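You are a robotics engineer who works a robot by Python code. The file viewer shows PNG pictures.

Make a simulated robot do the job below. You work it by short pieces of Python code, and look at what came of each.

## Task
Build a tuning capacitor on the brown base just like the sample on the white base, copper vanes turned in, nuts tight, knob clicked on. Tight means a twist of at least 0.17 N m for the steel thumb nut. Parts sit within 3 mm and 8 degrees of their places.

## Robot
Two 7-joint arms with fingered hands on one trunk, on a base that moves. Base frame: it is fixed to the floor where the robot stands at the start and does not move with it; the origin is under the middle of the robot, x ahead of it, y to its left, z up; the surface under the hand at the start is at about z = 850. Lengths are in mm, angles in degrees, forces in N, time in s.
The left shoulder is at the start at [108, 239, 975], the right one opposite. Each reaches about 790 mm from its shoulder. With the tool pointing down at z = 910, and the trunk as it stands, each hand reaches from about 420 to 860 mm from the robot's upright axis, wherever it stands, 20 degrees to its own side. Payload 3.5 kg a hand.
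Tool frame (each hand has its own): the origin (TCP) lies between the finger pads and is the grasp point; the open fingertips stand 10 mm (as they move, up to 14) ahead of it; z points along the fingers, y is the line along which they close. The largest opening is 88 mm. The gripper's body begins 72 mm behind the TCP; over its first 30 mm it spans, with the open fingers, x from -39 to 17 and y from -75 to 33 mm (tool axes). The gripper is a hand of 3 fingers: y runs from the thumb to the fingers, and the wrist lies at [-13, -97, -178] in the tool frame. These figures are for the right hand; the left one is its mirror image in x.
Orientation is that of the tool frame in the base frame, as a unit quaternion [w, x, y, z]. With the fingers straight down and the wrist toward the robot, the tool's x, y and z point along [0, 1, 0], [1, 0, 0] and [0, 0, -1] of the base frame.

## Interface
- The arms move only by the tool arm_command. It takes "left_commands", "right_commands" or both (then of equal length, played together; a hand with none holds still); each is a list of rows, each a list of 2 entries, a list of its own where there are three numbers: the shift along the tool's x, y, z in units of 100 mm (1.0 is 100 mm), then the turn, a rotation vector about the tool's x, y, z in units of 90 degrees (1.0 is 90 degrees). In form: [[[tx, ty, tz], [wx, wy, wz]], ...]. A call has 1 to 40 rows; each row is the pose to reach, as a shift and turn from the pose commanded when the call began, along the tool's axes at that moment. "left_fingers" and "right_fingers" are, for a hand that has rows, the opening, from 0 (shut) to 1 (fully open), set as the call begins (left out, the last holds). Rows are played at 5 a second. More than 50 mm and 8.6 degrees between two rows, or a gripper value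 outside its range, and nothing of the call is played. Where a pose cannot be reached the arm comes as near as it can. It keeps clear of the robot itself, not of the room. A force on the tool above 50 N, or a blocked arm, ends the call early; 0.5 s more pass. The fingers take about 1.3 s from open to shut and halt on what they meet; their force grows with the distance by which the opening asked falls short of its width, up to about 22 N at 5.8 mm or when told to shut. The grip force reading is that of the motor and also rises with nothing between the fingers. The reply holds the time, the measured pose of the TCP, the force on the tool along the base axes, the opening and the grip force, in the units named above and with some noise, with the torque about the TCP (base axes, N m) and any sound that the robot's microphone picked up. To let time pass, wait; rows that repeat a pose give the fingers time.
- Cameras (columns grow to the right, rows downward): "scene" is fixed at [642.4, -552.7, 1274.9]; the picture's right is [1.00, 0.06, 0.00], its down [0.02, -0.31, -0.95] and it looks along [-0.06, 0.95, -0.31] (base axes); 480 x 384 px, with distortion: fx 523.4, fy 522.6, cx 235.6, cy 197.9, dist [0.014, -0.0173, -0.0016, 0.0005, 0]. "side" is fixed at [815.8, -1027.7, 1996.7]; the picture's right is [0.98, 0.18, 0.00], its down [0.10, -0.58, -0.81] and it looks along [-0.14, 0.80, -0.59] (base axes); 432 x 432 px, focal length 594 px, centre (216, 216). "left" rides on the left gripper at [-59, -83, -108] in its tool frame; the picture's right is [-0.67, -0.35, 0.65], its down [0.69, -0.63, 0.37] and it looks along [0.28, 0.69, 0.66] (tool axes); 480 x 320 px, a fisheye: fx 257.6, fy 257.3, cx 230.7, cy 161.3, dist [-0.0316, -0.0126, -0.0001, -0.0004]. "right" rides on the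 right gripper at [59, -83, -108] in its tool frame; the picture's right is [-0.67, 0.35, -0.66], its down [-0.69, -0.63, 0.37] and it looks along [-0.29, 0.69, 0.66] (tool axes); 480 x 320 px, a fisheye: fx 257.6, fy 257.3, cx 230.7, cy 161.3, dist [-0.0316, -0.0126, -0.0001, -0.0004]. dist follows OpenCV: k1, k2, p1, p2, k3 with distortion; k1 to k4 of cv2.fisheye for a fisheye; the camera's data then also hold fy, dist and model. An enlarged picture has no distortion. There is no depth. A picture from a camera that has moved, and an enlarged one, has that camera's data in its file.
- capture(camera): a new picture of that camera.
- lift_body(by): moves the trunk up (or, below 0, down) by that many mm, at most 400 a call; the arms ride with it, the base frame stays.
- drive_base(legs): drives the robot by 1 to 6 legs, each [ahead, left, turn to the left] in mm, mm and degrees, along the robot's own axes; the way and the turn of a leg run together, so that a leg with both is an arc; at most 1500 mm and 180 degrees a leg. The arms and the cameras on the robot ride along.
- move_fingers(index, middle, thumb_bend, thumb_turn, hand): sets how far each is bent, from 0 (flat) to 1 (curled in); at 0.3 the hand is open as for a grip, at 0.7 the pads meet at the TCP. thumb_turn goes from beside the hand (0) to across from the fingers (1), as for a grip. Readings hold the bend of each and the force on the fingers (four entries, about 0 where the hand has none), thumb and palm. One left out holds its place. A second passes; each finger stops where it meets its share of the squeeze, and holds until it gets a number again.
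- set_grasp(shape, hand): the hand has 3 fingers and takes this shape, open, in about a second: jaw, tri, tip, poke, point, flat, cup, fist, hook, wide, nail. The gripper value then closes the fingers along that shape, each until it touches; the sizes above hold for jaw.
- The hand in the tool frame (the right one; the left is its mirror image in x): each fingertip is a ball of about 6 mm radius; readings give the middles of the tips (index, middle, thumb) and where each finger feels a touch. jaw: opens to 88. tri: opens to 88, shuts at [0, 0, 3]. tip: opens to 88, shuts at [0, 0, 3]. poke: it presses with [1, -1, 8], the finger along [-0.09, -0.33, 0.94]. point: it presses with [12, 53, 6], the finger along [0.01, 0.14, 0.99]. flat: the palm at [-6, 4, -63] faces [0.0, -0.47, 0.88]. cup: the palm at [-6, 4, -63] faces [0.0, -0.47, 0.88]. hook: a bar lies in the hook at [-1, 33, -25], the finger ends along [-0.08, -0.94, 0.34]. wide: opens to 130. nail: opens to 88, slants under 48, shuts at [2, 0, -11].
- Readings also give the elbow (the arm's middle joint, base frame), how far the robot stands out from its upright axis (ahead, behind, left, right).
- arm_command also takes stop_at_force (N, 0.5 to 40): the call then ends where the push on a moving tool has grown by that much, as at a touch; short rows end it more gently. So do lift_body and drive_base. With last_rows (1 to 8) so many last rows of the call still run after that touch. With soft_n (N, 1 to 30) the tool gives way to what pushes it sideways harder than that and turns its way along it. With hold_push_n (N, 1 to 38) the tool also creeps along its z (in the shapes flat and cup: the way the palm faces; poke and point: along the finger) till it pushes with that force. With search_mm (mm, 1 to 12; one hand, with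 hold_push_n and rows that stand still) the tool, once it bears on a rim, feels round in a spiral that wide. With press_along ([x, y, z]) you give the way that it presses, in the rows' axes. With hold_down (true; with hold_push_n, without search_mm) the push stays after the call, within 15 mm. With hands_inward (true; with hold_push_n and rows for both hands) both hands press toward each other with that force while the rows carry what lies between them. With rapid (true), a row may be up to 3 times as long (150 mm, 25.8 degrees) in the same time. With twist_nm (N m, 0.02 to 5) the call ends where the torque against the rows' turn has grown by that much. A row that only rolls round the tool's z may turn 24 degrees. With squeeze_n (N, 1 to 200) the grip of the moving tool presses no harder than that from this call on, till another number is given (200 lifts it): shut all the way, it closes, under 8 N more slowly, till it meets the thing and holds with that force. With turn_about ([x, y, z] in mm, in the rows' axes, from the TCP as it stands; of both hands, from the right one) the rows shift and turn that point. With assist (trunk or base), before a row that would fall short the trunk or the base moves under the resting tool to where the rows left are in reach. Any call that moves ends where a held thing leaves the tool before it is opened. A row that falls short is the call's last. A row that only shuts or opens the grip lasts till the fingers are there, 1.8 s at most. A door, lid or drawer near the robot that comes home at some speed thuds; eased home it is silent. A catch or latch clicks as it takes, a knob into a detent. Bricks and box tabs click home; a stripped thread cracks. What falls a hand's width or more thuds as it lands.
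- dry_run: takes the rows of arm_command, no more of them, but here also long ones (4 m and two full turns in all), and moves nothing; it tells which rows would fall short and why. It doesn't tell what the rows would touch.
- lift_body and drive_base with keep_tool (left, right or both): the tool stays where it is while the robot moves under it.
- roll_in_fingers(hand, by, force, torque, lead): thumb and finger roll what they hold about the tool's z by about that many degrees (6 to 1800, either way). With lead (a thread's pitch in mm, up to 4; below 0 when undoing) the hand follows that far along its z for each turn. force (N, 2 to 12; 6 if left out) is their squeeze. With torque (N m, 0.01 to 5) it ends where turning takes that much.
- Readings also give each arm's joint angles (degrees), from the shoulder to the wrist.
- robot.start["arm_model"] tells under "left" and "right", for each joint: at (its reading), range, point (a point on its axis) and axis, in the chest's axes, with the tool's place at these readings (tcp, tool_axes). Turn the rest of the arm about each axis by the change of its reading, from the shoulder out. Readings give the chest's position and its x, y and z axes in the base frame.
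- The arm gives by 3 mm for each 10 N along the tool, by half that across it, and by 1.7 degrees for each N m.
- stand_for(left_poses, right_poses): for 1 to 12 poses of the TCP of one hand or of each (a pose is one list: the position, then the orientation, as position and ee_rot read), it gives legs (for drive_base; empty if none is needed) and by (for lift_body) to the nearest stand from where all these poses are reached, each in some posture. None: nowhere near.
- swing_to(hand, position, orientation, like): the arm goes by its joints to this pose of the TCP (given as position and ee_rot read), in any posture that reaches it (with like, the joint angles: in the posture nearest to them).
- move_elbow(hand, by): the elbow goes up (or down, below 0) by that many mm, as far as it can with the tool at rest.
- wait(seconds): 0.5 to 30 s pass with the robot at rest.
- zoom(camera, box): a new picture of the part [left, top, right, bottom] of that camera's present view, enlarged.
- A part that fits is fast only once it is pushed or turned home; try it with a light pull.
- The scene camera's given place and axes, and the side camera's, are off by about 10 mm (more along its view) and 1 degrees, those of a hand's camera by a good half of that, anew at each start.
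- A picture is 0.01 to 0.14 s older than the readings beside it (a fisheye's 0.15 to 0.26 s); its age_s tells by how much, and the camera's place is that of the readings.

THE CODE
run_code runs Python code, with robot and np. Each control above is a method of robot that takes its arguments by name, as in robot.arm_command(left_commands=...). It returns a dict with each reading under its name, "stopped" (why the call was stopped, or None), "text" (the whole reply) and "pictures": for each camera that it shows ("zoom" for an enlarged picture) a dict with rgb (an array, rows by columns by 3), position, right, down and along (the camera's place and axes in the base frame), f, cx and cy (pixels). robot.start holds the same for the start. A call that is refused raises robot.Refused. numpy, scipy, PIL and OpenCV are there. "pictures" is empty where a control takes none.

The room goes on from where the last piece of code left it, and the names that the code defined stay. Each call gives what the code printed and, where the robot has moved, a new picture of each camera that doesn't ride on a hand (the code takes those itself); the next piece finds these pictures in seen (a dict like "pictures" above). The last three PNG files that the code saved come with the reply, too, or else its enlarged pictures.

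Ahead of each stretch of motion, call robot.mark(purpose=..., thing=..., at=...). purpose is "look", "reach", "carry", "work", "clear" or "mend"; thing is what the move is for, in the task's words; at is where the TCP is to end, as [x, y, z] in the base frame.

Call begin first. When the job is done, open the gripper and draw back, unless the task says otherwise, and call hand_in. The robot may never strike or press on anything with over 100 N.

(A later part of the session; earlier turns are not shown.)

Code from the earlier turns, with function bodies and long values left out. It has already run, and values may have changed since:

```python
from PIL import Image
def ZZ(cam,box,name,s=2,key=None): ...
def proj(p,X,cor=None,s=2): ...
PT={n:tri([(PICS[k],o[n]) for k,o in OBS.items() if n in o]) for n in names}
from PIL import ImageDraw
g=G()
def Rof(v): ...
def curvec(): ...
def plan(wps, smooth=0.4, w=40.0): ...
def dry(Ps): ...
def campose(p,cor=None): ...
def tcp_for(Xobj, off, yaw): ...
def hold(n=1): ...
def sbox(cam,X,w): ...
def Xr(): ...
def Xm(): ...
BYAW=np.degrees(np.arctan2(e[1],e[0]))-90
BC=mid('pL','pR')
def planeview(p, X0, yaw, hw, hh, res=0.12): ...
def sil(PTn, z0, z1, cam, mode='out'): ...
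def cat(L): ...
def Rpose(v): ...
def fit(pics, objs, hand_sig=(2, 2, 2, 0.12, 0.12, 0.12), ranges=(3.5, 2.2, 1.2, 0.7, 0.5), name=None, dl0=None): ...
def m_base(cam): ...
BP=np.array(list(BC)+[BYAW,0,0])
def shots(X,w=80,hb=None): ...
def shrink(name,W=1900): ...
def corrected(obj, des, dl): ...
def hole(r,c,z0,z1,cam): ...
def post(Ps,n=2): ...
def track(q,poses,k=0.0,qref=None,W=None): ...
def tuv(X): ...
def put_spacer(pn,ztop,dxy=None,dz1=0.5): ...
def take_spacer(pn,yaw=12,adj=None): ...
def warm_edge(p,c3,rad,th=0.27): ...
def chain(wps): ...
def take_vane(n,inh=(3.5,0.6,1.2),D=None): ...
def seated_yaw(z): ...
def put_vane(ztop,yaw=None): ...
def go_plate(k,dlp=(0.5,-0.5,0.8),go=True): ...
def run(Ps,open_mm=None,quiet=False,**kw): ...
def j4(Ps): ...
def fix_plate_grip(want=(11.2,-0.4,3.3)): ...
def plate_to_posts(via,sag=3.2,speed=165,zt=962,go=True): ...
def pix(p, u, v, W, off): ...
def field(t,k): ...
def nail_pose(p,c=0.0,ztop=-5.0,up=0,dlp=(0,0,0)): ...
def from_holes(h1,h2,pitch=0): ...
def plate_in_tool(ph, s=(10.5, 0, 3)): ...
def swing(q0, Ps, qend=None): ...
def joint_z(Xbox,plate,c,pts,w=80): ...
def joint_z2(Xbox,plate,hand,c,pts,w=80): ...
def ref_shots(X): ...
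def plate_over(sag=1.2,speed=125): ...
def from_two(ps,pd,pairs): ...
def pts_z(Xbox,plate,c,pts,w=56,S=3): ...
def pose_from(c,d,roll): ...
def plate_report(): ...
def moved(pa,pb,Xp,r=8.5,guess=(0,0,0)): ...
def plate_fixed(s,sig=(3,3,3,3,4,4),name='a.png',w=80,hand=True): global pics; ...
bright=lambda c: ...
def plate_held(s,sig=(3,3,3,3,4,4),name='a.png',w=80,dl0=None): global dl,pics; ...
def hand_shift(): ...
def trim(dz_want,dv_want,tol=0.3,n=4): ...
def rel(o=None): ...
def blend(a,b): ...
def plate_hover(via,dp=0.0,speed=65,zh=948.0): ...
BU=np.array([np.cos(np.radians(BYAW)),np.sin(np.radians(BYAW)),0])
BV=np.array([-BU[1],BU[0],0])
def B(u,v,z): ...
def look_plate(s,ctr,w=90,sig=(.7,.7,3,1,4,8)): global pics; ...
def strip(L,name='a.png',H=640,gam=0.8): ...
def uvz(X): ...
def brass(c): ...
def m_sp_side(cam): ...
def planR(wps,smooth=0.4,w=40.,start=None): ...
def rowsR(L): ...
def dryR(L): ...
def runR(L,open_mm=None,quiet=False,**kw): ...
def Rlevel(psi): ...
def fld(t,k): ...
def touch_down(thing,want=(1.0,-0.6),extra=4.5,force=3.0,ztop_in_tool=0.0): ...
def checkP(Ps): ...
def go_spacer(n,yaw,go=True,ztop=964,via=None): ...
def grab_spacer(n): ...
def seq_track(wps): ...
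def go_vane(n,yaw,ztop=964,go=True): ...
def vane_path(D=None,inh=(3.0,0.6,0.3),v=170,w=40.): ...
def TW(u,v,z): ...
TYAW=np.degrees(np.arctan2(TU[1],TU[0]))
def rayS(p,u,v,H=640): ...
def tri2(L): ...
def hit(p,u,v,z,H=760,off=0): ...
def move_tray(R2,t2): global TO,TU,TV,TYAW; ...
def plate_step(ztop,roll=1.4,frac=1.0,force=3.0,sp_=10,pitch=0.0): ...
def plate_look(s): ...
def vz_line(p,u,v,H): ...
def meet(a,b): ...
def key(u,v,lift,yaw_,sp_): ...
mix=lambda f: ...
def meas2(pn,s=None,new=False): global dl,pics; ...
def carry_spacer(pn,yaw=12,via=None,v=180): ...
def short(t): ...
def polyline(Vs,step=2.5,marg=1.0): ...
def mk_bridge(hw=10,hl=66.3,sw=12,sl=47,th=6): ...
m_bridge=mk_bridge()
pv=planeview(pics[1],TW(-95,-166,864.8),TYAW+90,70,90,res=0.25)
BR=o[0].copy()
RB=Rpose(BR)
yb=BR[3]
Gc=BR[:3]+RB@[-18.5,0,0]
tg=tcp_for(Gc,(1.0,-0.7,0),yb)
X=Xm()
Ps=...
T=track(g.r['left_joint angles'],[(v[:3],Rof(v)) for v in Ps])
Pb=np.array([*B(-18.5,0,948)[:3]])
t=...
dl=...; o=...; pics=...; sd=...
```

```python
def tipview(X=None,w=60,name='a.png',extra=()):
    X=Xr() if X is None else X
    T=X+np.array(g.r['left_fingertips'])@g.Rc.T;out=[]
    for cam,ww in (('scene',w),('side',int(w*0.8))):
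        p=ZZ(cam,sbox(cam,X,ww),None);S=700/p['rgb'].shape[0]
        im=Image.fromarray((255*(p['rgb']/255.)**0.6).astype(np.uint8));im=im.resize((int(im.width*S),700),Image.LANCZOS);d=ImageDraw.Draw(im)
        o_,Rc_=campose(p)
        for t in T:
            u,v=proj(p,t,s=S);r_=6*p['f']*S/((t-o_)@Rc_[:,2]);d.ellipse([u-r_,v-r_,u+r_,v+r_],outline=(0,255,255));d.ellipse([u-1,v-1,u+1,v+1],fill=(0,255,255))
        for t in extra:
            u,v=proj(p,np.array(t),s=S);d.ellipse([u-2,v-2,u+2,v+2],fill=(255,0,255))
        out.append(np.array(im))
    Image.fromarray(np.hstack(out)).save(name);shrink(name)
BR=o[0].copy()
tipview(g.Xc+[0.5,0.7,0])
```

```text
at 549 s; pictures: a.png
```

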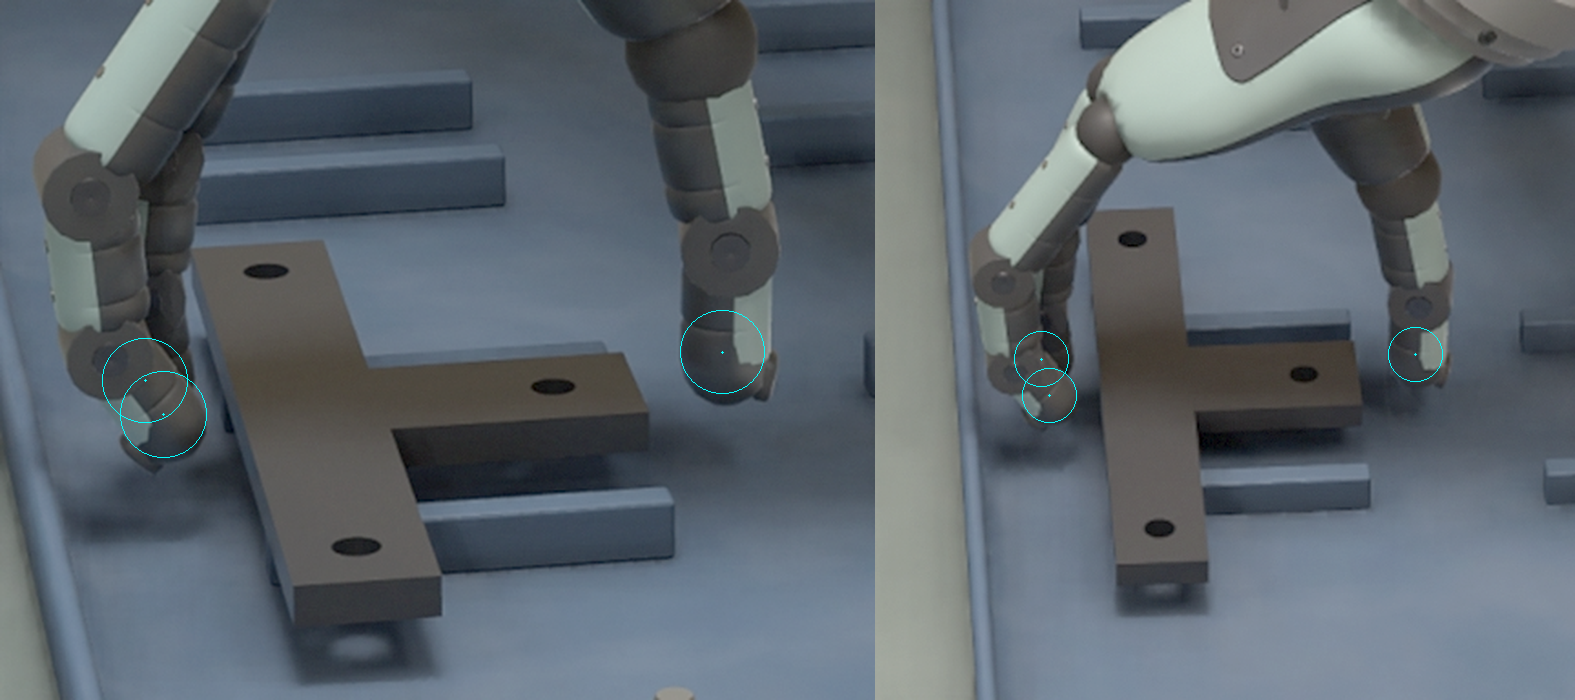

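```python
X=Xm()+[-0.7,-0.7,-5.8]
robot.mark(purpose='reach',thing='bridge',at=list(X))
run(post(plan([(*X,None,20)],smooth=0.2),1),open_mm=63)
r=run(hold(4),open_mm=50,squeeze_n=7.9)
def bridge_state(s,sig=(2,2,1,2,2,2),w=80,base=False,**k):
    global dl,pics
    pics=shots(np.array(s[:3])+Rpose(s)@[-12,0,-5],w=w)
    objs=[(m_bridge,s,sig,None)]+([(m_base,BP,(.1,.1,.1,.1,.01,.01),None)] if base else [])
    o,dl,sd=fit(pics,objs,name='a.png',dl0=Xr()-g.Xc,hand_sig=(3,3,3,.15,.15,.15),**k);shrink('a.png');g.ob=o[0]
    print('bridge',o[0],'sd',sd[6:12],'hand',dl[:3],'reading',Xr()-g.Xc,g.fitinfo);print('  in tool (reading)',(o[0][:3]-Xr())@g.Rc);rel()
    if base:
        R=Rpose(g.ob);print('  holes',[(uvz(g.ob[:3]+R@[a,b,-6])-[a,b,0]).round(2) for a,b in ((0,53.8),(0,-53.8),(-34.93,0))],'base',(o[1]-BP).round(2))
    return o[0]
bridge_state(BR)
```

```text
t 550.2 X [541.1, 480.8, 869.0] yaw -166.60 tilt [-0.34  0.12] F [-0.1, -0.4, 0.2] w 64.6 gf 0.2 stop None
   tips [[-5.1, 37.0, 3.0], [9.2, 38.1, 3.4], [0.2, -38.1, 2.7]] ff [0.0, 0.0, 0.0, 0.0, 0.0, 0.1] q [-24.  72.  -7.  94. 133. -97. -98.] el v,z 549 1199 {"left joints allow a turn about the tool's z of": [150.0, -100.0]}
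   cmd [540.11 481.13 871.2 ] reading-cmd [ 0.99 -0.33 -2.2 ]
t 551.8 X [541.2, 480.8, 868.7] yaw -166.60 tilt [-0.34  0.12] F [-0.4, 0.0, 0.4] w 51.9 gf 7.6 stop None
   tips [[-4.9, 31.6, 2.7], [10.2, 31.3, 3.3], [-0.3, -32.6, 2.3]] ff [4.9, 3.0, 0.0, 0.1, 7.6, 0.1] q [-24.  72.  -7.  94. 133. -97. -98.] el v,z 544 1196 {'left_mean force': [0.12, 0.04, 0.14], 'left_touch': [[-4.8, 28.4, 3.0], [10.3, 27.6, 2.7], [-0.4, -29.0, 2.0]], 'right_mean force': [-0.08, -0.06, -0.21], "left joints allow a turn about the tool's z of": [150.0, -100.0]}
   cmd [540.11 481.13 871.2 ] reading-cmd [ 1.09 -0.33 -2.5 ]
bridge [ 524.95  477.13  870.39 -166.44   -0.11    0.03] sd [0.05 0.28 0.14 0.05 0.07 0.14] hand [2.69 1.2  1.17] reading [ 1.09 -0.33 -2.5 ] [('left', 0, 114, 126), ('scene', 0, 151, 167), ('side', 0, 164, 184)]
  in tool (reading) [-0.24 16.65 -1.69]
   yaw,pitch,roll in hand [ 0.02 -0.1  -0.05]
at 552 s; pictures: scene, side, a.png
```

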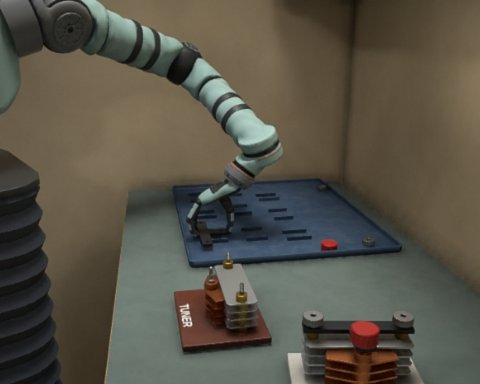

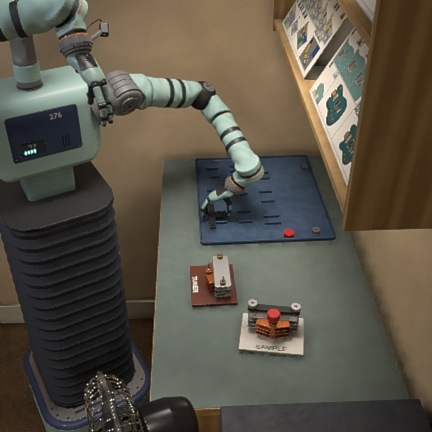

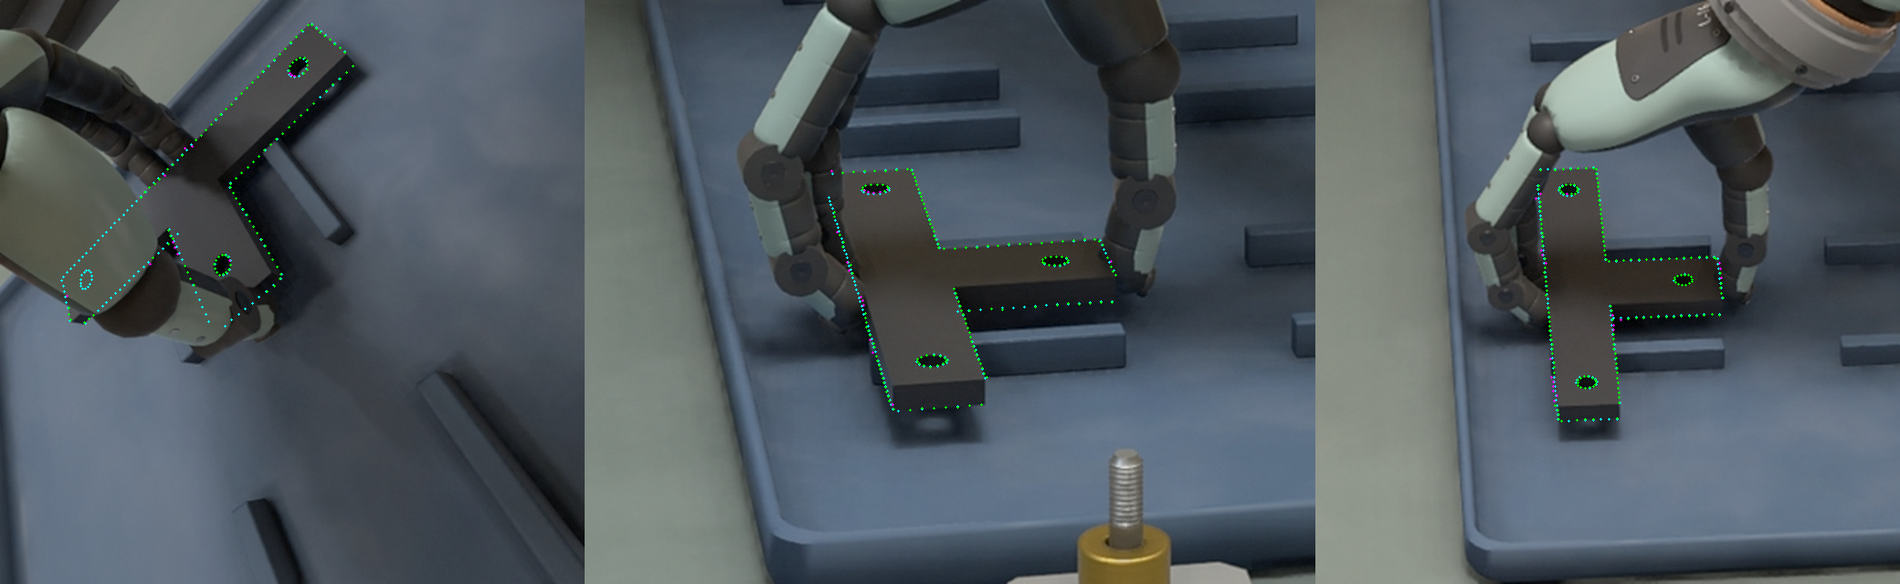

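```python
g.inb=(g.ob[:3]-Xr())@g.Rc
g.Xc=Xr()+[0.0,0,0.3];X=Xm()
tg=tcp_for([*BC[:2],949],g.inb,BYAW)+[0.5,-1.0,0]
Ps=post(plan([(X[0],X[1],X[2]+12,None,40),(X[0],X[1],905,None,80),(555,455,945,yb+30,150),(590,335,966,-60,150),(tg[0],tg[1]+8,966,BYAW-4,120),(*tg,BYAW,45)],w=38),2)
print(tg,len(Ps))
if checkP(Ps):
    robot.mark(purpose='carry',thing='bridge',at=list(tg))
    r=run(Ps);g.zlo=922
    s=np.array([*(Xr()+g.Rc@g.inb),BYAW,0,0]);bridge_state(s,base=True,w=90,sig=(3,3,2,3,3,3))
```

```text
[591.54 170.86 947.31] 33
33 left hand would fall short: row 31, 32, 33 (row 31: joint 7 at its end (1 is at the shoulder); short by 1.0 mm and 14.0 degrees; another posture of the arm reaches the last pose; with assist the robot looks for a place from which the rows are in reach) j4 max 130 j6 min -147 j7 max 142 el v max 582 end [  18.   29.  -20.  109.   55. -147.  142.]
at 552 s; pictures: scene, side
```

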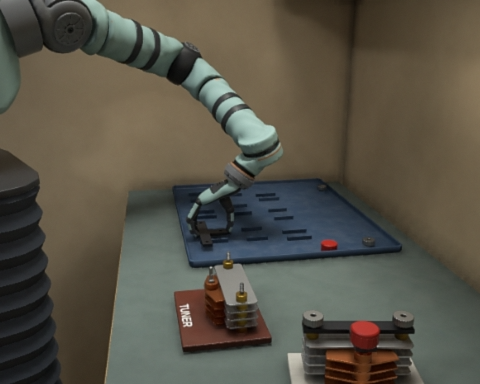

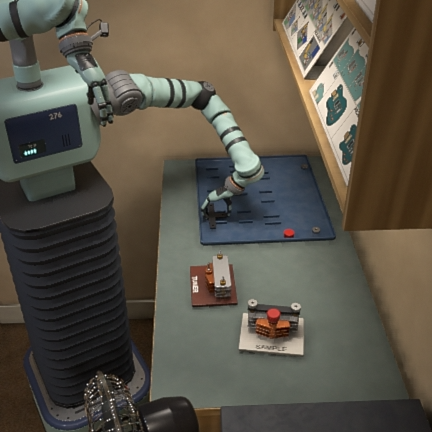

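```python
cands={}
for k,mid in {'a':[(565,470,935,yb+35,150),(600,430,955,-60,150),(600,340,964,BYAW-10,150)],
              'b':[(565,470,935,yb+35,150),(610,400,955,-60,150),(610,300,964,BYAW-10,150)],
              'c':[(560,455,940,yb+30,150),(600,380,960,-60,150),(598,290,962,BYAW-20,150)],
              'd':[(560,455,940,yb+30,150),(600,350,960,-60,150),(598,240,960,BYAW-15,150)]}.items():
    Ps=post(plan([(X[0],X[1],X[2]+12,None,40),(X[0],X[1],905,None,80),*mid,(tg[0],tg[1]+8,960,BYAW,120),(*tg,BYAW,45)],w=40),1)
    cands[k]=Ps;print(k,checkP(Ps));t=dry(post(np.vstack([Ps[1::1],Ps[-1:]-[0,0,25,0,0,0]]),0)[:40]);print('   +down',t.split('\n')[0][:150])
```

```text
36 left hand would fall short: row 33, 34, 35, 36 (row 33: joint 6, 7 at its end (1 is at the shoulder); short by 1.0 mm and 12.0 degrees; another posture of the arm reaches the last pose; with assist the robot looks for a place from which the rows are in reach) j4 max 127 j6 min -98 j7 max -15 el v max 606 end [-129.  157.  107.  101.  180.  113.  -92.]
a False
   +down left hand would fall short: row 32, 33, 34, 35, 36 (row 32: joint 6, 7 at its end (1 is at the shoulder); short by 1.0 mm and 12.0 degrees; another po
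35 left hand would fall short: row 32, 33, 34, 35 (row 32: joint 6, 7 at its end (1 is at the shoulder); short by 1.0 mm and 12.0 degrees; another posture of the arm reaches the last pose; with assist the robot looks for a place from which the rows are in reach) j4 max 124 j6 min -98 j7 max -14 el v max 595 end [-134.  159.  114.  101.  175.  116.  -97.]
b False
   +down left hand would fall short: row 31, 32, 33, 34, 35 (row 31: joint 6, 7 at its end (1 is at the shoulder); short by 1.0 mm and 12.0 degrees; another po
33 left hand would fall short: row 30, 31, 32, 33 (row 30: joint 6, 7 at its end (1 is at the shoulder); short by 1.0 mm and 12.0 degrees; another posture of the arm reaches the last pose; with assist the robot looks for a place from which the rows are in reach) j4 max 131 j6 min -148 j7 max 138 el v max 589 end [  17.   26.  -17.  109.   51. -146.  138.]
c False
   +down left hand would fall short: row 29, 30, 31, 32, 33 (row 29: joint 6, 7 at its end (1 is at the shoulder); short by 1.0 mm and 12.0 degrees; another po
31 left hand would fall short: row 28, 29, 30, 31 (row 28: joint 6, 7 at its end (1 is at the shoulder); short by 2.0 mm and 12.0 degrees; another posture of the arm reaches the last pose; with assist the robot looks for a place from which the rows are in reach) j4 max 129 j6 min -148 j7 max 139 el v max 581 end [  17.   27.  -18.  109.   51. -146.  139.]
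d False
   +down left hand would fall short: row 27, 28, 29, 30, 31 (row 27: joint 6, 7 at its end (1 is at the shoulder); short by 2.0 mm and 12.0 degrees; another po
at 552 s; pictures: scene, side
```

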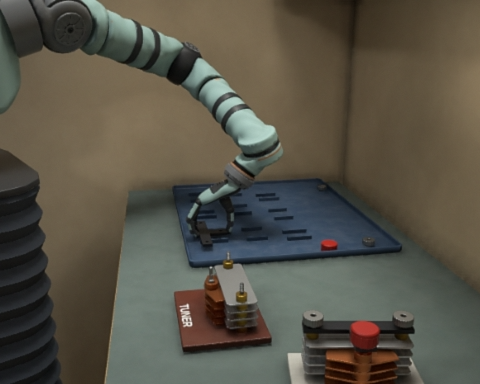

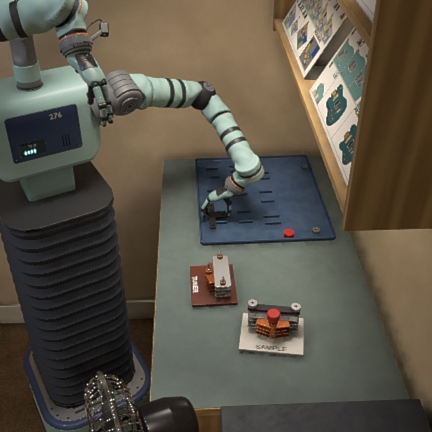

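```python
import itertools,time
t0=time.time()
print(short(chain([(X[0],X[1],910,yb),(590,330,960,-60),(tg[0],tg[1],962,14),(*tg,14),(tg[0],tg[1],925,14)])))
res=[]
for (mx,my),yw,zz in itertools.product([(590,330),(560,300),(620,300),(600,230),(640,420),(570,380)],[-100,-60,-20],[956]):
    Ps=post(plan([(X[0],X[1],X[2]+12,None,40),(X[0],X[1],905,None,80),(mx,my,zz,yw,150),(tg[0],tg[1]+5,zz,BYAW-2,120),(*tg,BYAW,45)],w=41),1)
    t=dry(Ps).split('\n')[0];print((mx,my),yw,len(Ps),t[:140])
print(time.time()-t0)
```

```text
left hand would fall short: row 6, 7, 8 (row 6: joint 6, 7 at its end (1 is at the shoulder); short by 4.0 mm and 10.0 degrees; another posture of the arm reaches the last pose; with assist the robot looks for a place from which the rows are in reach) | left fingertips at the last pose, as now bent (base frame): [[621.0, 174.0, 924.0], [619.0, 189.0, 924.0], [558.0, 164.0, 924.0]]
(590, 330) -100 29 left hand would fall short: row 28, 29 (row 28: joint 7 at its end (1 is at the shoulder); short by 0.0 mm and 14.0 degrees; another posture
(590, 330) -60 29 left hand would fall short: row 28, 29 (row 28: joint 7 at its end (1 is at the shoulder); short by 0.0 mm and 14.0 degrees; another posture
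(590, 330) -20 32 left hand would fall short: row 31, 32 (row 31: joint 7 at its end (1 is at the shoulder); short by 1.0 mm and 14.0 degrees; another posture
(560, 300) -100 29 left hand would fall short: row 28, 29 (row 28: joint 7 at its end (1 is at the shoulder); short by 0.0 mm and 14.0 degrees; another posture
(560, 300) -60 29 left hand would fall short: row 28, 29 (row 28: joint 7 at its end (1 is at the shoulder); short by 0.0 mm and 14.0 degrees; another posture
(560, 300) -20 31 left hand would fall short: row 30, 31 (row 30: joint 7 at its end (1 is at the shoulder); short by 0.0 mm and 14.0 degrees; another posture
(620, 300) -100 29 left hand would fall short: row 28, 29 (row 28: joint 7 at its end (1 is at the shoulder); short by 0.0 mm and 14.0 degrees; another posture
(620, 300) -60 29 left hand would fall short: row 28, 29 (row 28: joint 7 at its end (1 is at the shoulder); short by 0.0 mm and 14.0 degrees; another posture
(620, 300) -20 31 left hand would fall short: row 30, 31 (row 30: joint 7 at its end (1 is at the shoulder); short by 0.0 mm and 14.0 degrees; another posture
(600, 230) -100 30 left hand would fall short: row 29, 30 (row 29: joint 7 at its end (1 is at the shoulder); short by 0.0 mm and 14.0 degrees; another posture
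(600, 230) -60 29 left hand would fall short: row 28, 29 (row 28: joint 7 at its end (1 is at the shoulder); short by 0.0 mm and 14.0 degrees; another posture
(600, 230) -20 29 left hand would fall short: row 28, 29 (row 28: joint 7 at its end (1 is at the shoulder); short by 0.0 mm and 14.0 degrees; another posture
(640, 420) -100 29 left hand would fall short: row 28, 29 (row 28: joint 7 at its end (1 is at the shoulder); short by 0.0 mm and 14.0 degrees; another posture
(640, 420) -60 31 left hand would fall short: row 30, 31 (row 30: joint 7 at its end (1 is at the shoulder); short by 0.0 mm and 14.0 degrees; another posture
(640, 420) -20 36 left hand would fall short: row 35, 36 (row 35: joint 7 at its end (1 is at the shoulder); short by 0.0 mm and 14.0 degrees; another posture
(570, 380) -100 29 left hand would fall short: row 28, 29 (row 28: joint 7 at its end (1 is at the shoulder); short by 0.0 mm and 14.0 degrees; another posture
(570, 380) -60 29 left hand would fall short: row 28, 29 (row 28: joint 7 at its end (1 is at the shoulder); short by 0.0 mm and 14.0 degrees; another posture
(570, 380) -20 34 left hand would fall short: row 33, 34 (row 33: joint 7 at its end (1 is at the shoulder); short by 0.0 mm and 14.0 degrees; another posture
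45.590611696243286
at 552 s; pictures: scene, side
```

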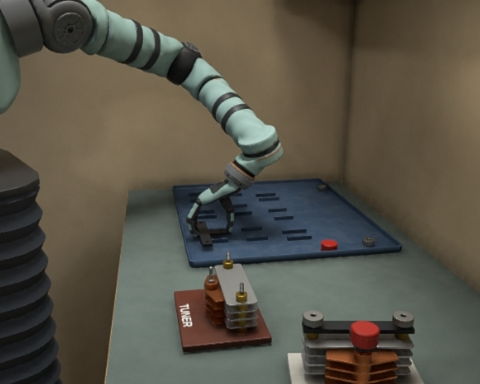

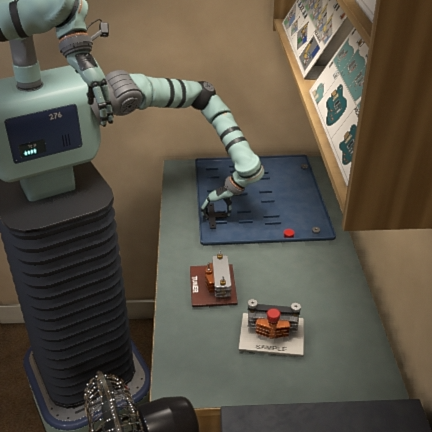

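```python
Ps=post(plan([(X[0],X[1],X[2]+12,None,40),(X[0],X[1],905,None,80),(555,455,945,yb+30,150),(590,335,962,-60,150),(594,270,962,-25,120)],w=38),0)
if checkP(Ps):
    robot.mark(purpose='carry',thing='bridge',at=list(tg))
    r=run(Ps)
    Ps=post(plan([(tg[0],tg[1]+8,960,BYAW-3,110),(*tg,BYAW,45)],w=38),2);print(checkP(Ps))
    print(short(dry(np.vstack([Ps,Ps[-1:]-[0,0,25,0,0,0]]))))
```

```text
24 every row is in reach j4 max 129 j6 min -98 j7 max 93 el v max 582 end [ -6.  62. -12. 129.  50. -92.  93.]
t 557.0 X [591.7, 271.5, 963.6] yaw -25.48 tilt [0. 0.] F [0.0, 0.7, -0.4] w 53.1 gf 8.2 stop None
   tips [[-5.7, 31.0, 4.6], [9.3, 32.5, 2.8], [-1.2, -33.0, 3.4]] ff [4.7, 2.0, 0.1, 0.0, 6.7, 0.0] q [ -7.  60. -10. 130.  51. -93.  92.] el v,z 493 1131 {'left_touch': [[-5.5, 28.5, 4.1], [9.5, 28.7, 3.3], [-0.8, -28.4, 2.5]], "left joints allow a turn about the tool's z of": [300.0, -50.0]}
   cmd [594. 270. 962.] reading-cmd [-2.3  1.5  1.6]
11 every row is in reach j4 max 129 j6 min -146 j7 max 138 el v max 484 end [  17.   26.  -17.  109.   51. -146.  138.]
True
every row is in reach | left fingertips at the last pose, as now bent (base frame): [[621.0, 174.0, 920.0], [619.0, 188.0, 921.0], [558.0, 163.0, 921.0]]
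at 557 s; pictures: scene, side
```

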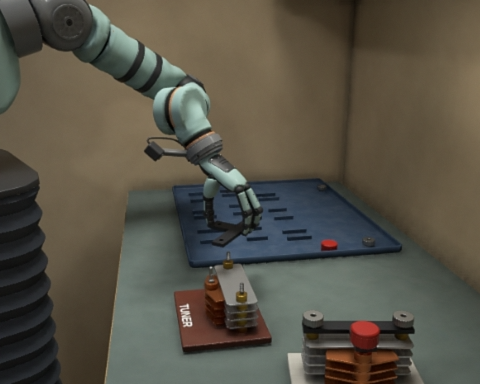

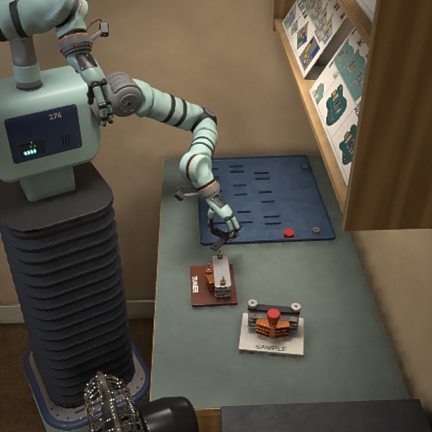

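```python
s=np.array([*(Xr()+g.Rc@g.inb),-25,0,0]);bridge_state(s,w=90,sig=(3,3,3,4,8,8),ranges=(6,4,2.5,1.5,.8,.5))
```

```text
bridge [607.77 264.11 962.73 -25.05   1.21  -0.02] sd [0.07 0.21 0.12 0.09 0.08 0.13] hand [-3.74  1.39  3.56] reading [-2.3  1.5  1.6] [('left', 0, 106, 128), ('scene', 0, 130, 153), ('side', 0, 137, 153)]
  in tool (reading) [ 0.09 17.69  0.87]
   yaw,pitch,roll in hand [ 0.05 -1.1   0.49]
at 557 s; pictures: a.png
```

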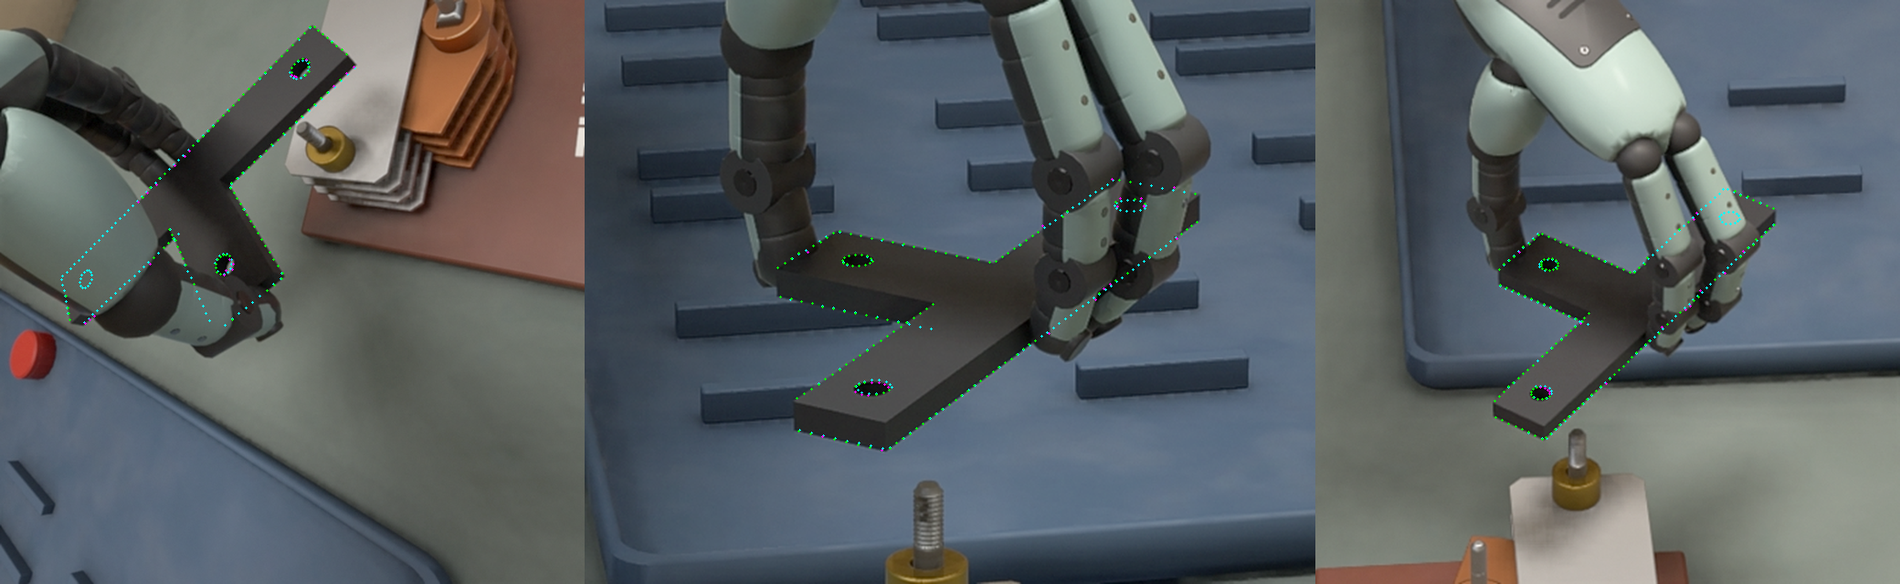

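```python
des=np.array([*BC[:2],948.0,BYAW,0,0]);v=corrected(g.ob,des,Xr()-g.Xc);print(v)
Ps=post(plan([(v[0],v[1]+8,960,v[3]-3,110,v[4:6]),(*v[:4],45)],w=38),2)
if checkP(Ps):
    robot.mark(purpose='carry',thing='bridge',at=list(v[:3]))
    r=run(Ps);g.zlo=922
    bridge_state(des,base=True,w=90,sig=(3,3,2,3,3,3))
```

```text
[592.41 169.78 947.12  14.08  -0.95  -0.75]
11 every row is in reach j4 max 129 j6 min -144 j7 max 137 el v max 484 end [  17.   26.  -17.  110.   49. -144.  137.]
t 559.3 X [591.1, 170.9, 946.5] yaw 13.49 tilt [-0.98 -0.69] F [-0.5, 0.4, -0.3] w 51.7 gf 7.5 stop None
   tips [[-5.0, 31.7, 2.8], [10.1, 32.0, 3.1], [0.4, -33.1, 3.5]] ff [4.7, 2.8, 0.1, 0.0, 7.6, 0.1] q [  16.   26.  -16.  111.   49. -145.  136.] el v,z 327 1029 {'left_mean force': [-0.69, -0.05, -0.19], 'left_touch': [[-4.6, 27.5, 3.3], [10.6, 28.3, 3.2], [-0.3, -29.3, 2.4]], 'right_mean force': [0.19, -0.13, 0.04], "left joints allow a turn about the tool's z of": [340.0, -60.0]}
   cmd [592.41 169.78 947.12] reading-cmd [-1.31  1.12 -0.62]
bridge [608.13 176.78 947.33  12.68  -1.78  -0.32] sd [0.04 0.15 0.09 0.04 0.06 0.12] hand [-2.55  1.97  2.6 ] reading [-1.31  1.12 -0.62] [('left', 0, 91, 126), ('left', 1, 27, 36), ('scene', 0, 171, 180), ('scene', 1, 37, 38), ('side', 0, 160, 179), ('side', 1, 23, 28)]
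  in tool (reading) [ 1.54 17.96 -0.71]
   yaw,pitch,roll in hand [1.38 0.71 0.6 ]
  holes [array([  2.36,   0.64, 939.64]), array([ -0.15,   0.72, 943.03]), array([  1.11,   1.5 , 941.38])] base [-0.    0.02 -0.02 -0.02  0.    0.  ]
at 559 s; pictures: scene, side, a.png
```

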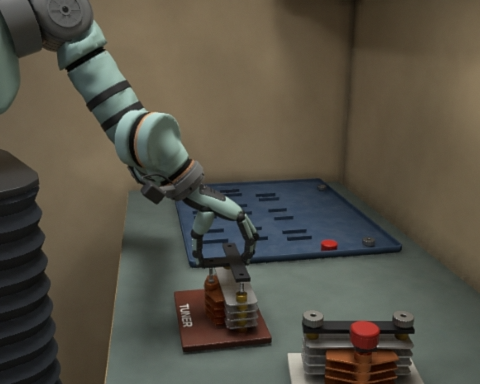

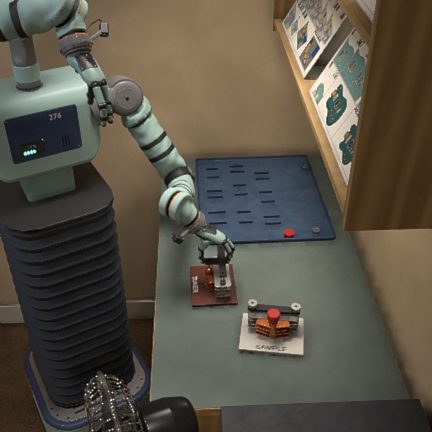

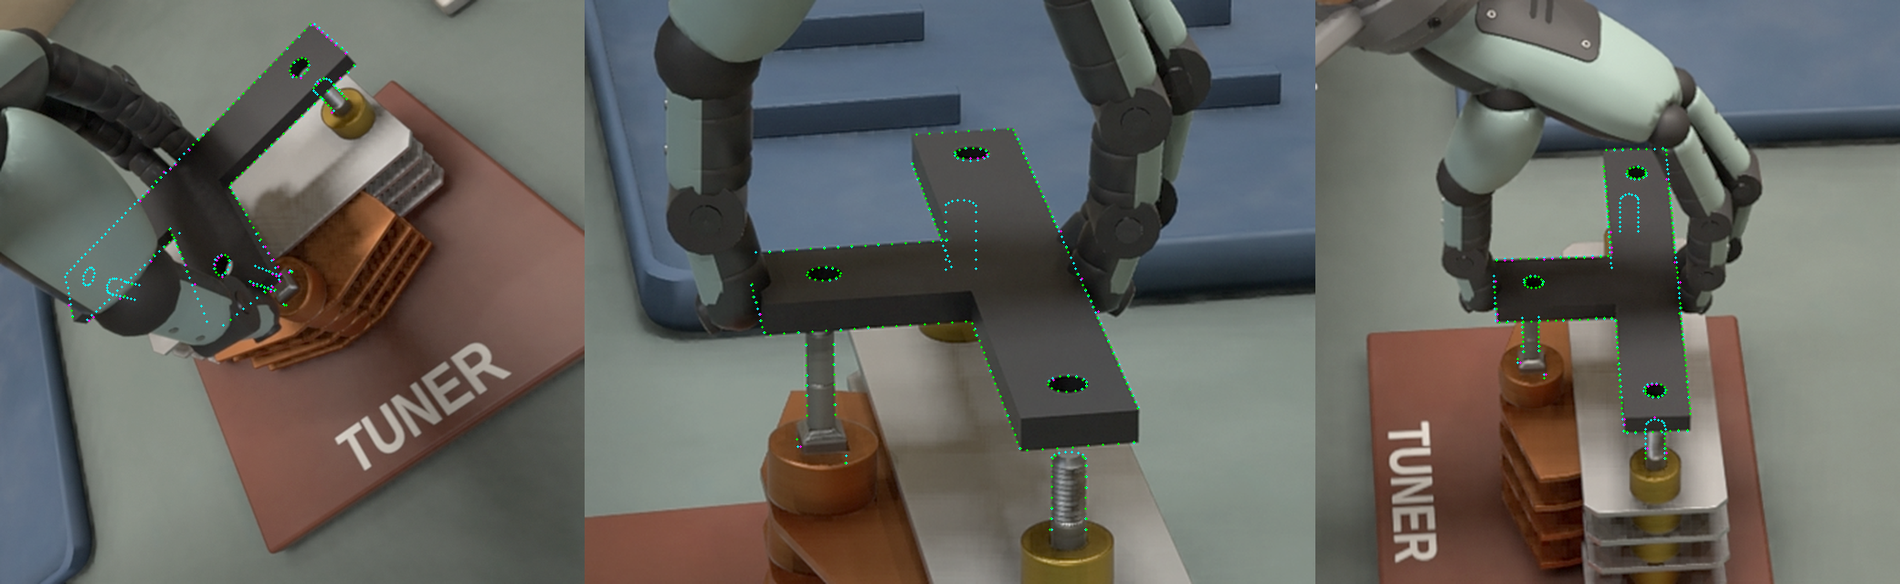

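```python
def bridge_step(ztop,frac=1.0,force=3.0,sp_=8,pitch=-0.7,roll=0.5,first=None):
    d2=np.array([BC[0],BC[1],g.ob[2],BYAW,*(roll*BV[:2]+pitch*BU[:2])]);d2=g.ob+(d2-g.ob)*frac
    v=corrected(g.ob,d2,Xr()-g.Xc);drop=g.ob[2]-ztop;print('move',(v-curvec()).round(2),'drop',drop)
    first=min(max(0.2,g.ob[2]-945),drop)*0.6 if first is None else first
    Ps=post(plan([(v[0],v[1],v[2]-first,v[3],4,v[4:6]),(v[0],v[1],v[2]-drop,None,sp_)],smooth=0.2,w=8),1)
    X0=Xm();rd0=Xr()-X0
    r=run(Ps,stop_at_force=force)
    if r['stopped']: g.Rc=Rof(Ps[-1]);g.Xc=np.array([v[0],v[1],Xr()[2]-rd0[2]])
    s=np.array([BC[0],BC[1],g.ob[2]+g.Xc[2]-X0[2],BYAW,*d2[4:6]])
    bridge_state(s,base=True,w=90,sig=(3,3,2,3,3,3));return r
r=bridge_step(944.6)
```

```text
move [-0.74 -1.5   0.09  1.33  0.99  0.65] drop 2.7309304377147328
t 560.9 X [590.1, 169.7, 945.9] yaw 15.21 tilt [-0.05 -0.25] F [0.6, 0.5, -0.5] w 53.5 gf 7.7 stop None
   tips [[-4.4, 31.6, 3.7], [10.1, 32.0, 3.1], [-0.9, -33.0, 3.6]] ff [4.9, 2.6, 0.0, 0.1, 7.4, 0.0] q [  17.   23.  -15.  110.   48. -147.  137.] el v,z 320 1024 {'left_touch': [[-4.7, 27.3, 3.6], [10.6, 27.8, 3.0], [-1.3, -28.9, 2.5]], "left joints allow a turn about the tool's z of": [340.0, -60.0]}
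   cmd [591.67 168.29 944.49] reading-cmd [-1.57  1.41  1.41]
bridge [606.93 175.5  945.55  14.93   1.04  -0.08] sd [0.04 0.16 0.1  0.05 0.07 0.12] hand [-2.75  1.48  3.93] reading [-1.57  1.41  1.41] [('left', 0, 109, 127), ('left', 1, 14, 20), ('scene', 0, 175, 183), ('scene', 1, 28, 28), ('side', 0, 159, 184), ('side', 1, 16, 19)]
  in tool (reading) [ 1.12 17.76  0.38]
   yaw,pitch,roll in hand [ 0.47 -0.98 -0.25]
  holes [array([ -1.19,   0.01, 940.48]), array([  0.53,   0.04, 938.62]), array([ -0.32,  -0.52, 939.34])] base [-0.01  0.05 -0.   -0.01  0.    0.  ]
at 561 s; pictures: scene, side, a.png
```

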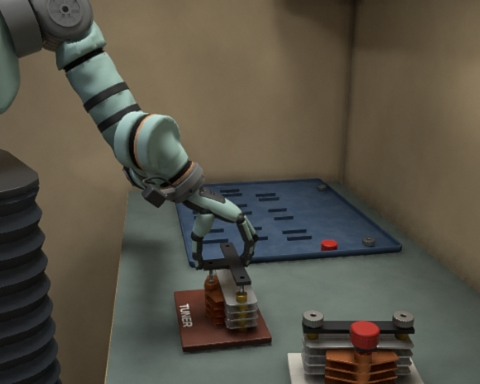

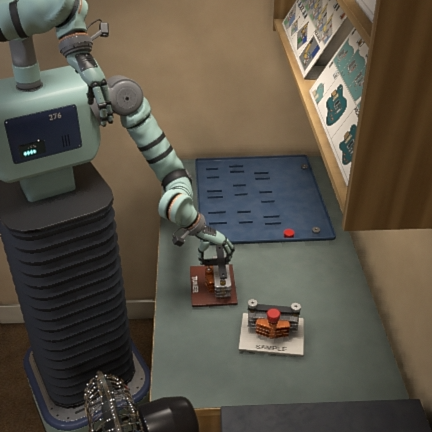

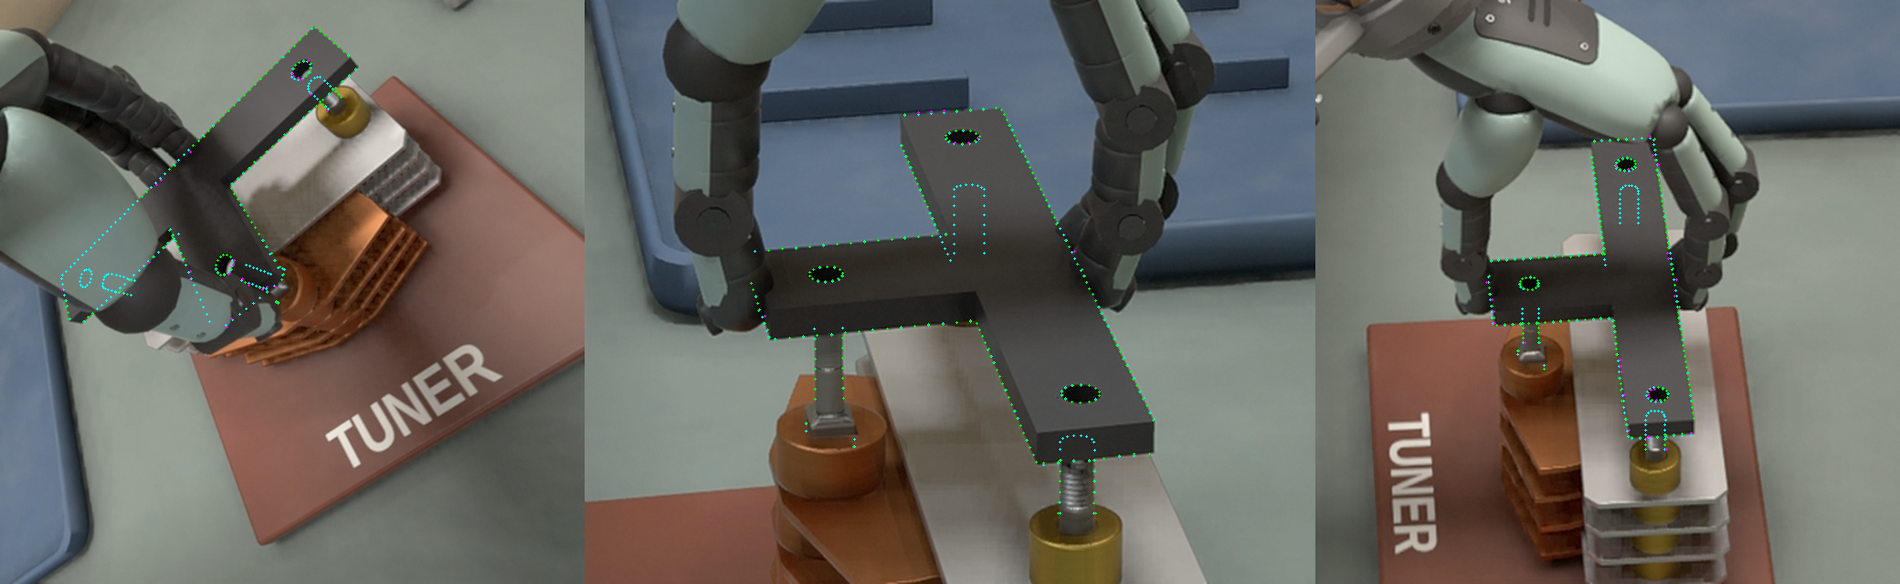

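```python
r=bridge_step(937.5,frac=0.6,first=0.6,sp_=6,pitch=-0.3,roll=0.2)
```

```text
move [ 0.15  0.26  0.12 -0.55 -0.83  0.13] drop 8.049370342767816
t 562.9 X [590.8, 169.5, 938.7] yaw 14.54 tilt [-0.87 -0.19] F [0.0, 0.6, -0.1] w 52.0 gf 7.2 stop None
   tips [[-5.2, 31.9, 3.4], [8.7, 31.6, 3.2], [0.0, -34.0, 2.8]] ff [5.0, 2.4, 0.0, 0.0, 6.7, 0.0] q [  16.   25.  -17.  110.   47. -143.  136.] el v,z 326 1025 {'left_touch': [[-5.0, 27.8, 2.4], [9.3, 28.9, 2.9], [-0.4, -29.4, 2.8]], "left joints allow a turn about the tool's z of": [340.0, -60.0]}
   cmd [591.82 168.55 936.56] reading-cmd [-1.02  0.95  2.14]
bridge [606.58 175.31 937.71  13.89  -2.21   0.03] sd [0.04 0.19 0.11 0.04 0.06 0.12] hand [-3.79  0.77  4.26] reading [-1.02  0.95  2.14] [('left', 0, 101, 130), ('left', 1, 7, 14), ('scene', 0, 169, 179), ('scene', 1, 19, 24), ('side', 0, 157, 181), ('side', 1, 18, 22)]
  in tool (reading) [ 1.58 16.75  0.9 ]
   yaw,pitch,roll in hand [0.97 1.37 0.33]
  holes [array([ -0.68,  -0.44, 929.71]), array([ -0.92,  -0.37, 933.72]), array([ -0.8 ,  -0.31, 932.05])] base [-0.02  0.03  0.04 -0.02 -0.   -0.  ]
at 563 s; pictures: scene, side, a.png
```

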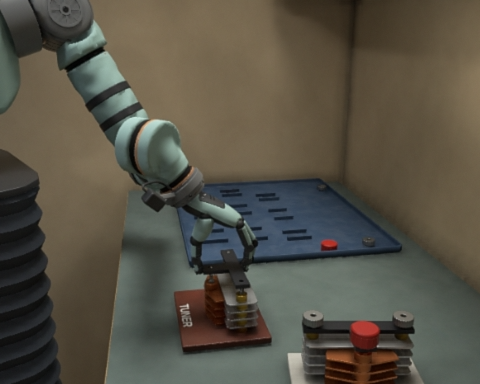

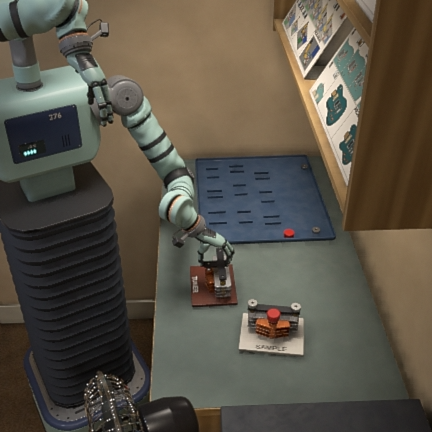

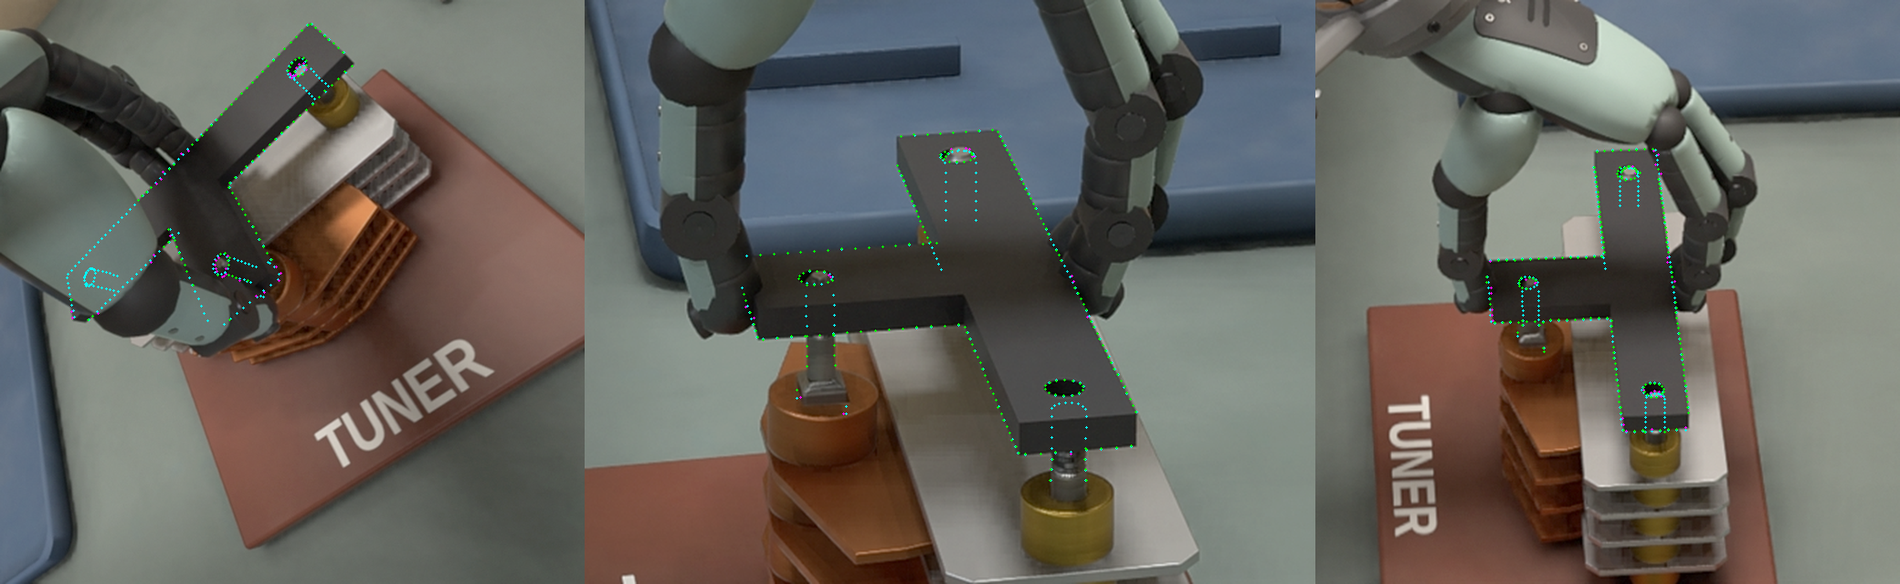

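```python
r=bridge_step(926.4,frac=0.55,first=1.0,sp_=9,pitch=-0.5,roll=0.3,force=3.5)
```

```text
move [ 0.38  0.16 -0.07  0.08  0.91  0.08] drop 11.310481786838182
t 565.3 X [590.2, 168.8, 927.9] yaw 14.54 tilt [-0.25  0.05] F [0.4, -0.2, 0.2] w 52.5 gf 7.3 stop None
   tips [[-4.4, 30.4, 3.8], [10.2, 33.0, 4.1], [0.1, -33.8, 2.8]] ff [4.9, 2.3, 0.0, 0.1, 7.2, 0.0] q [  16.   26.  -18.  108.   46. -141.  136.] el v,z 328 1028 {'left_touch': [[-5.0, 26.7, 3.5], [10.4, 27.3, 3.7], [-0.8, -29.9, 3.2]], "left joints allow a turn about the tool's z of": [340.0, -60.0]}
   cmd [592.2  168.71 925.18] reading-cmd [-2.    0.09  2.72]
bridge [607.   175.96 926.68  14.42  -1.07   0.32] sd [0.04 0.16 0.1  0.05 0.07 0.13] hand [-2.43  1.43  4.36] reading [-2.    0.09  2.72] [('left', 0, 109, 122), ('left', 1, 19, 29), ('scene', 0, 139, 169), ('scene', 1, 35, 40), ('side', 0, 145, 178), ('side', 1, 26, 43)]
  in tool (reading) [ 2.59 18.08  1.2 ]
   yaw,pitch,roll in hand [0.51 1.09 0.49]
  holes [array([ -0.62,   0.25, 919.78]), array([  0.14,   0.27, 921.58]), array([ -0.24,   0.02, 921.03])] base [ 0.01 -0.02 -0.03  0.04 -0.   -0.  ]
at 565 s; pictures: scene, side, a.png
```

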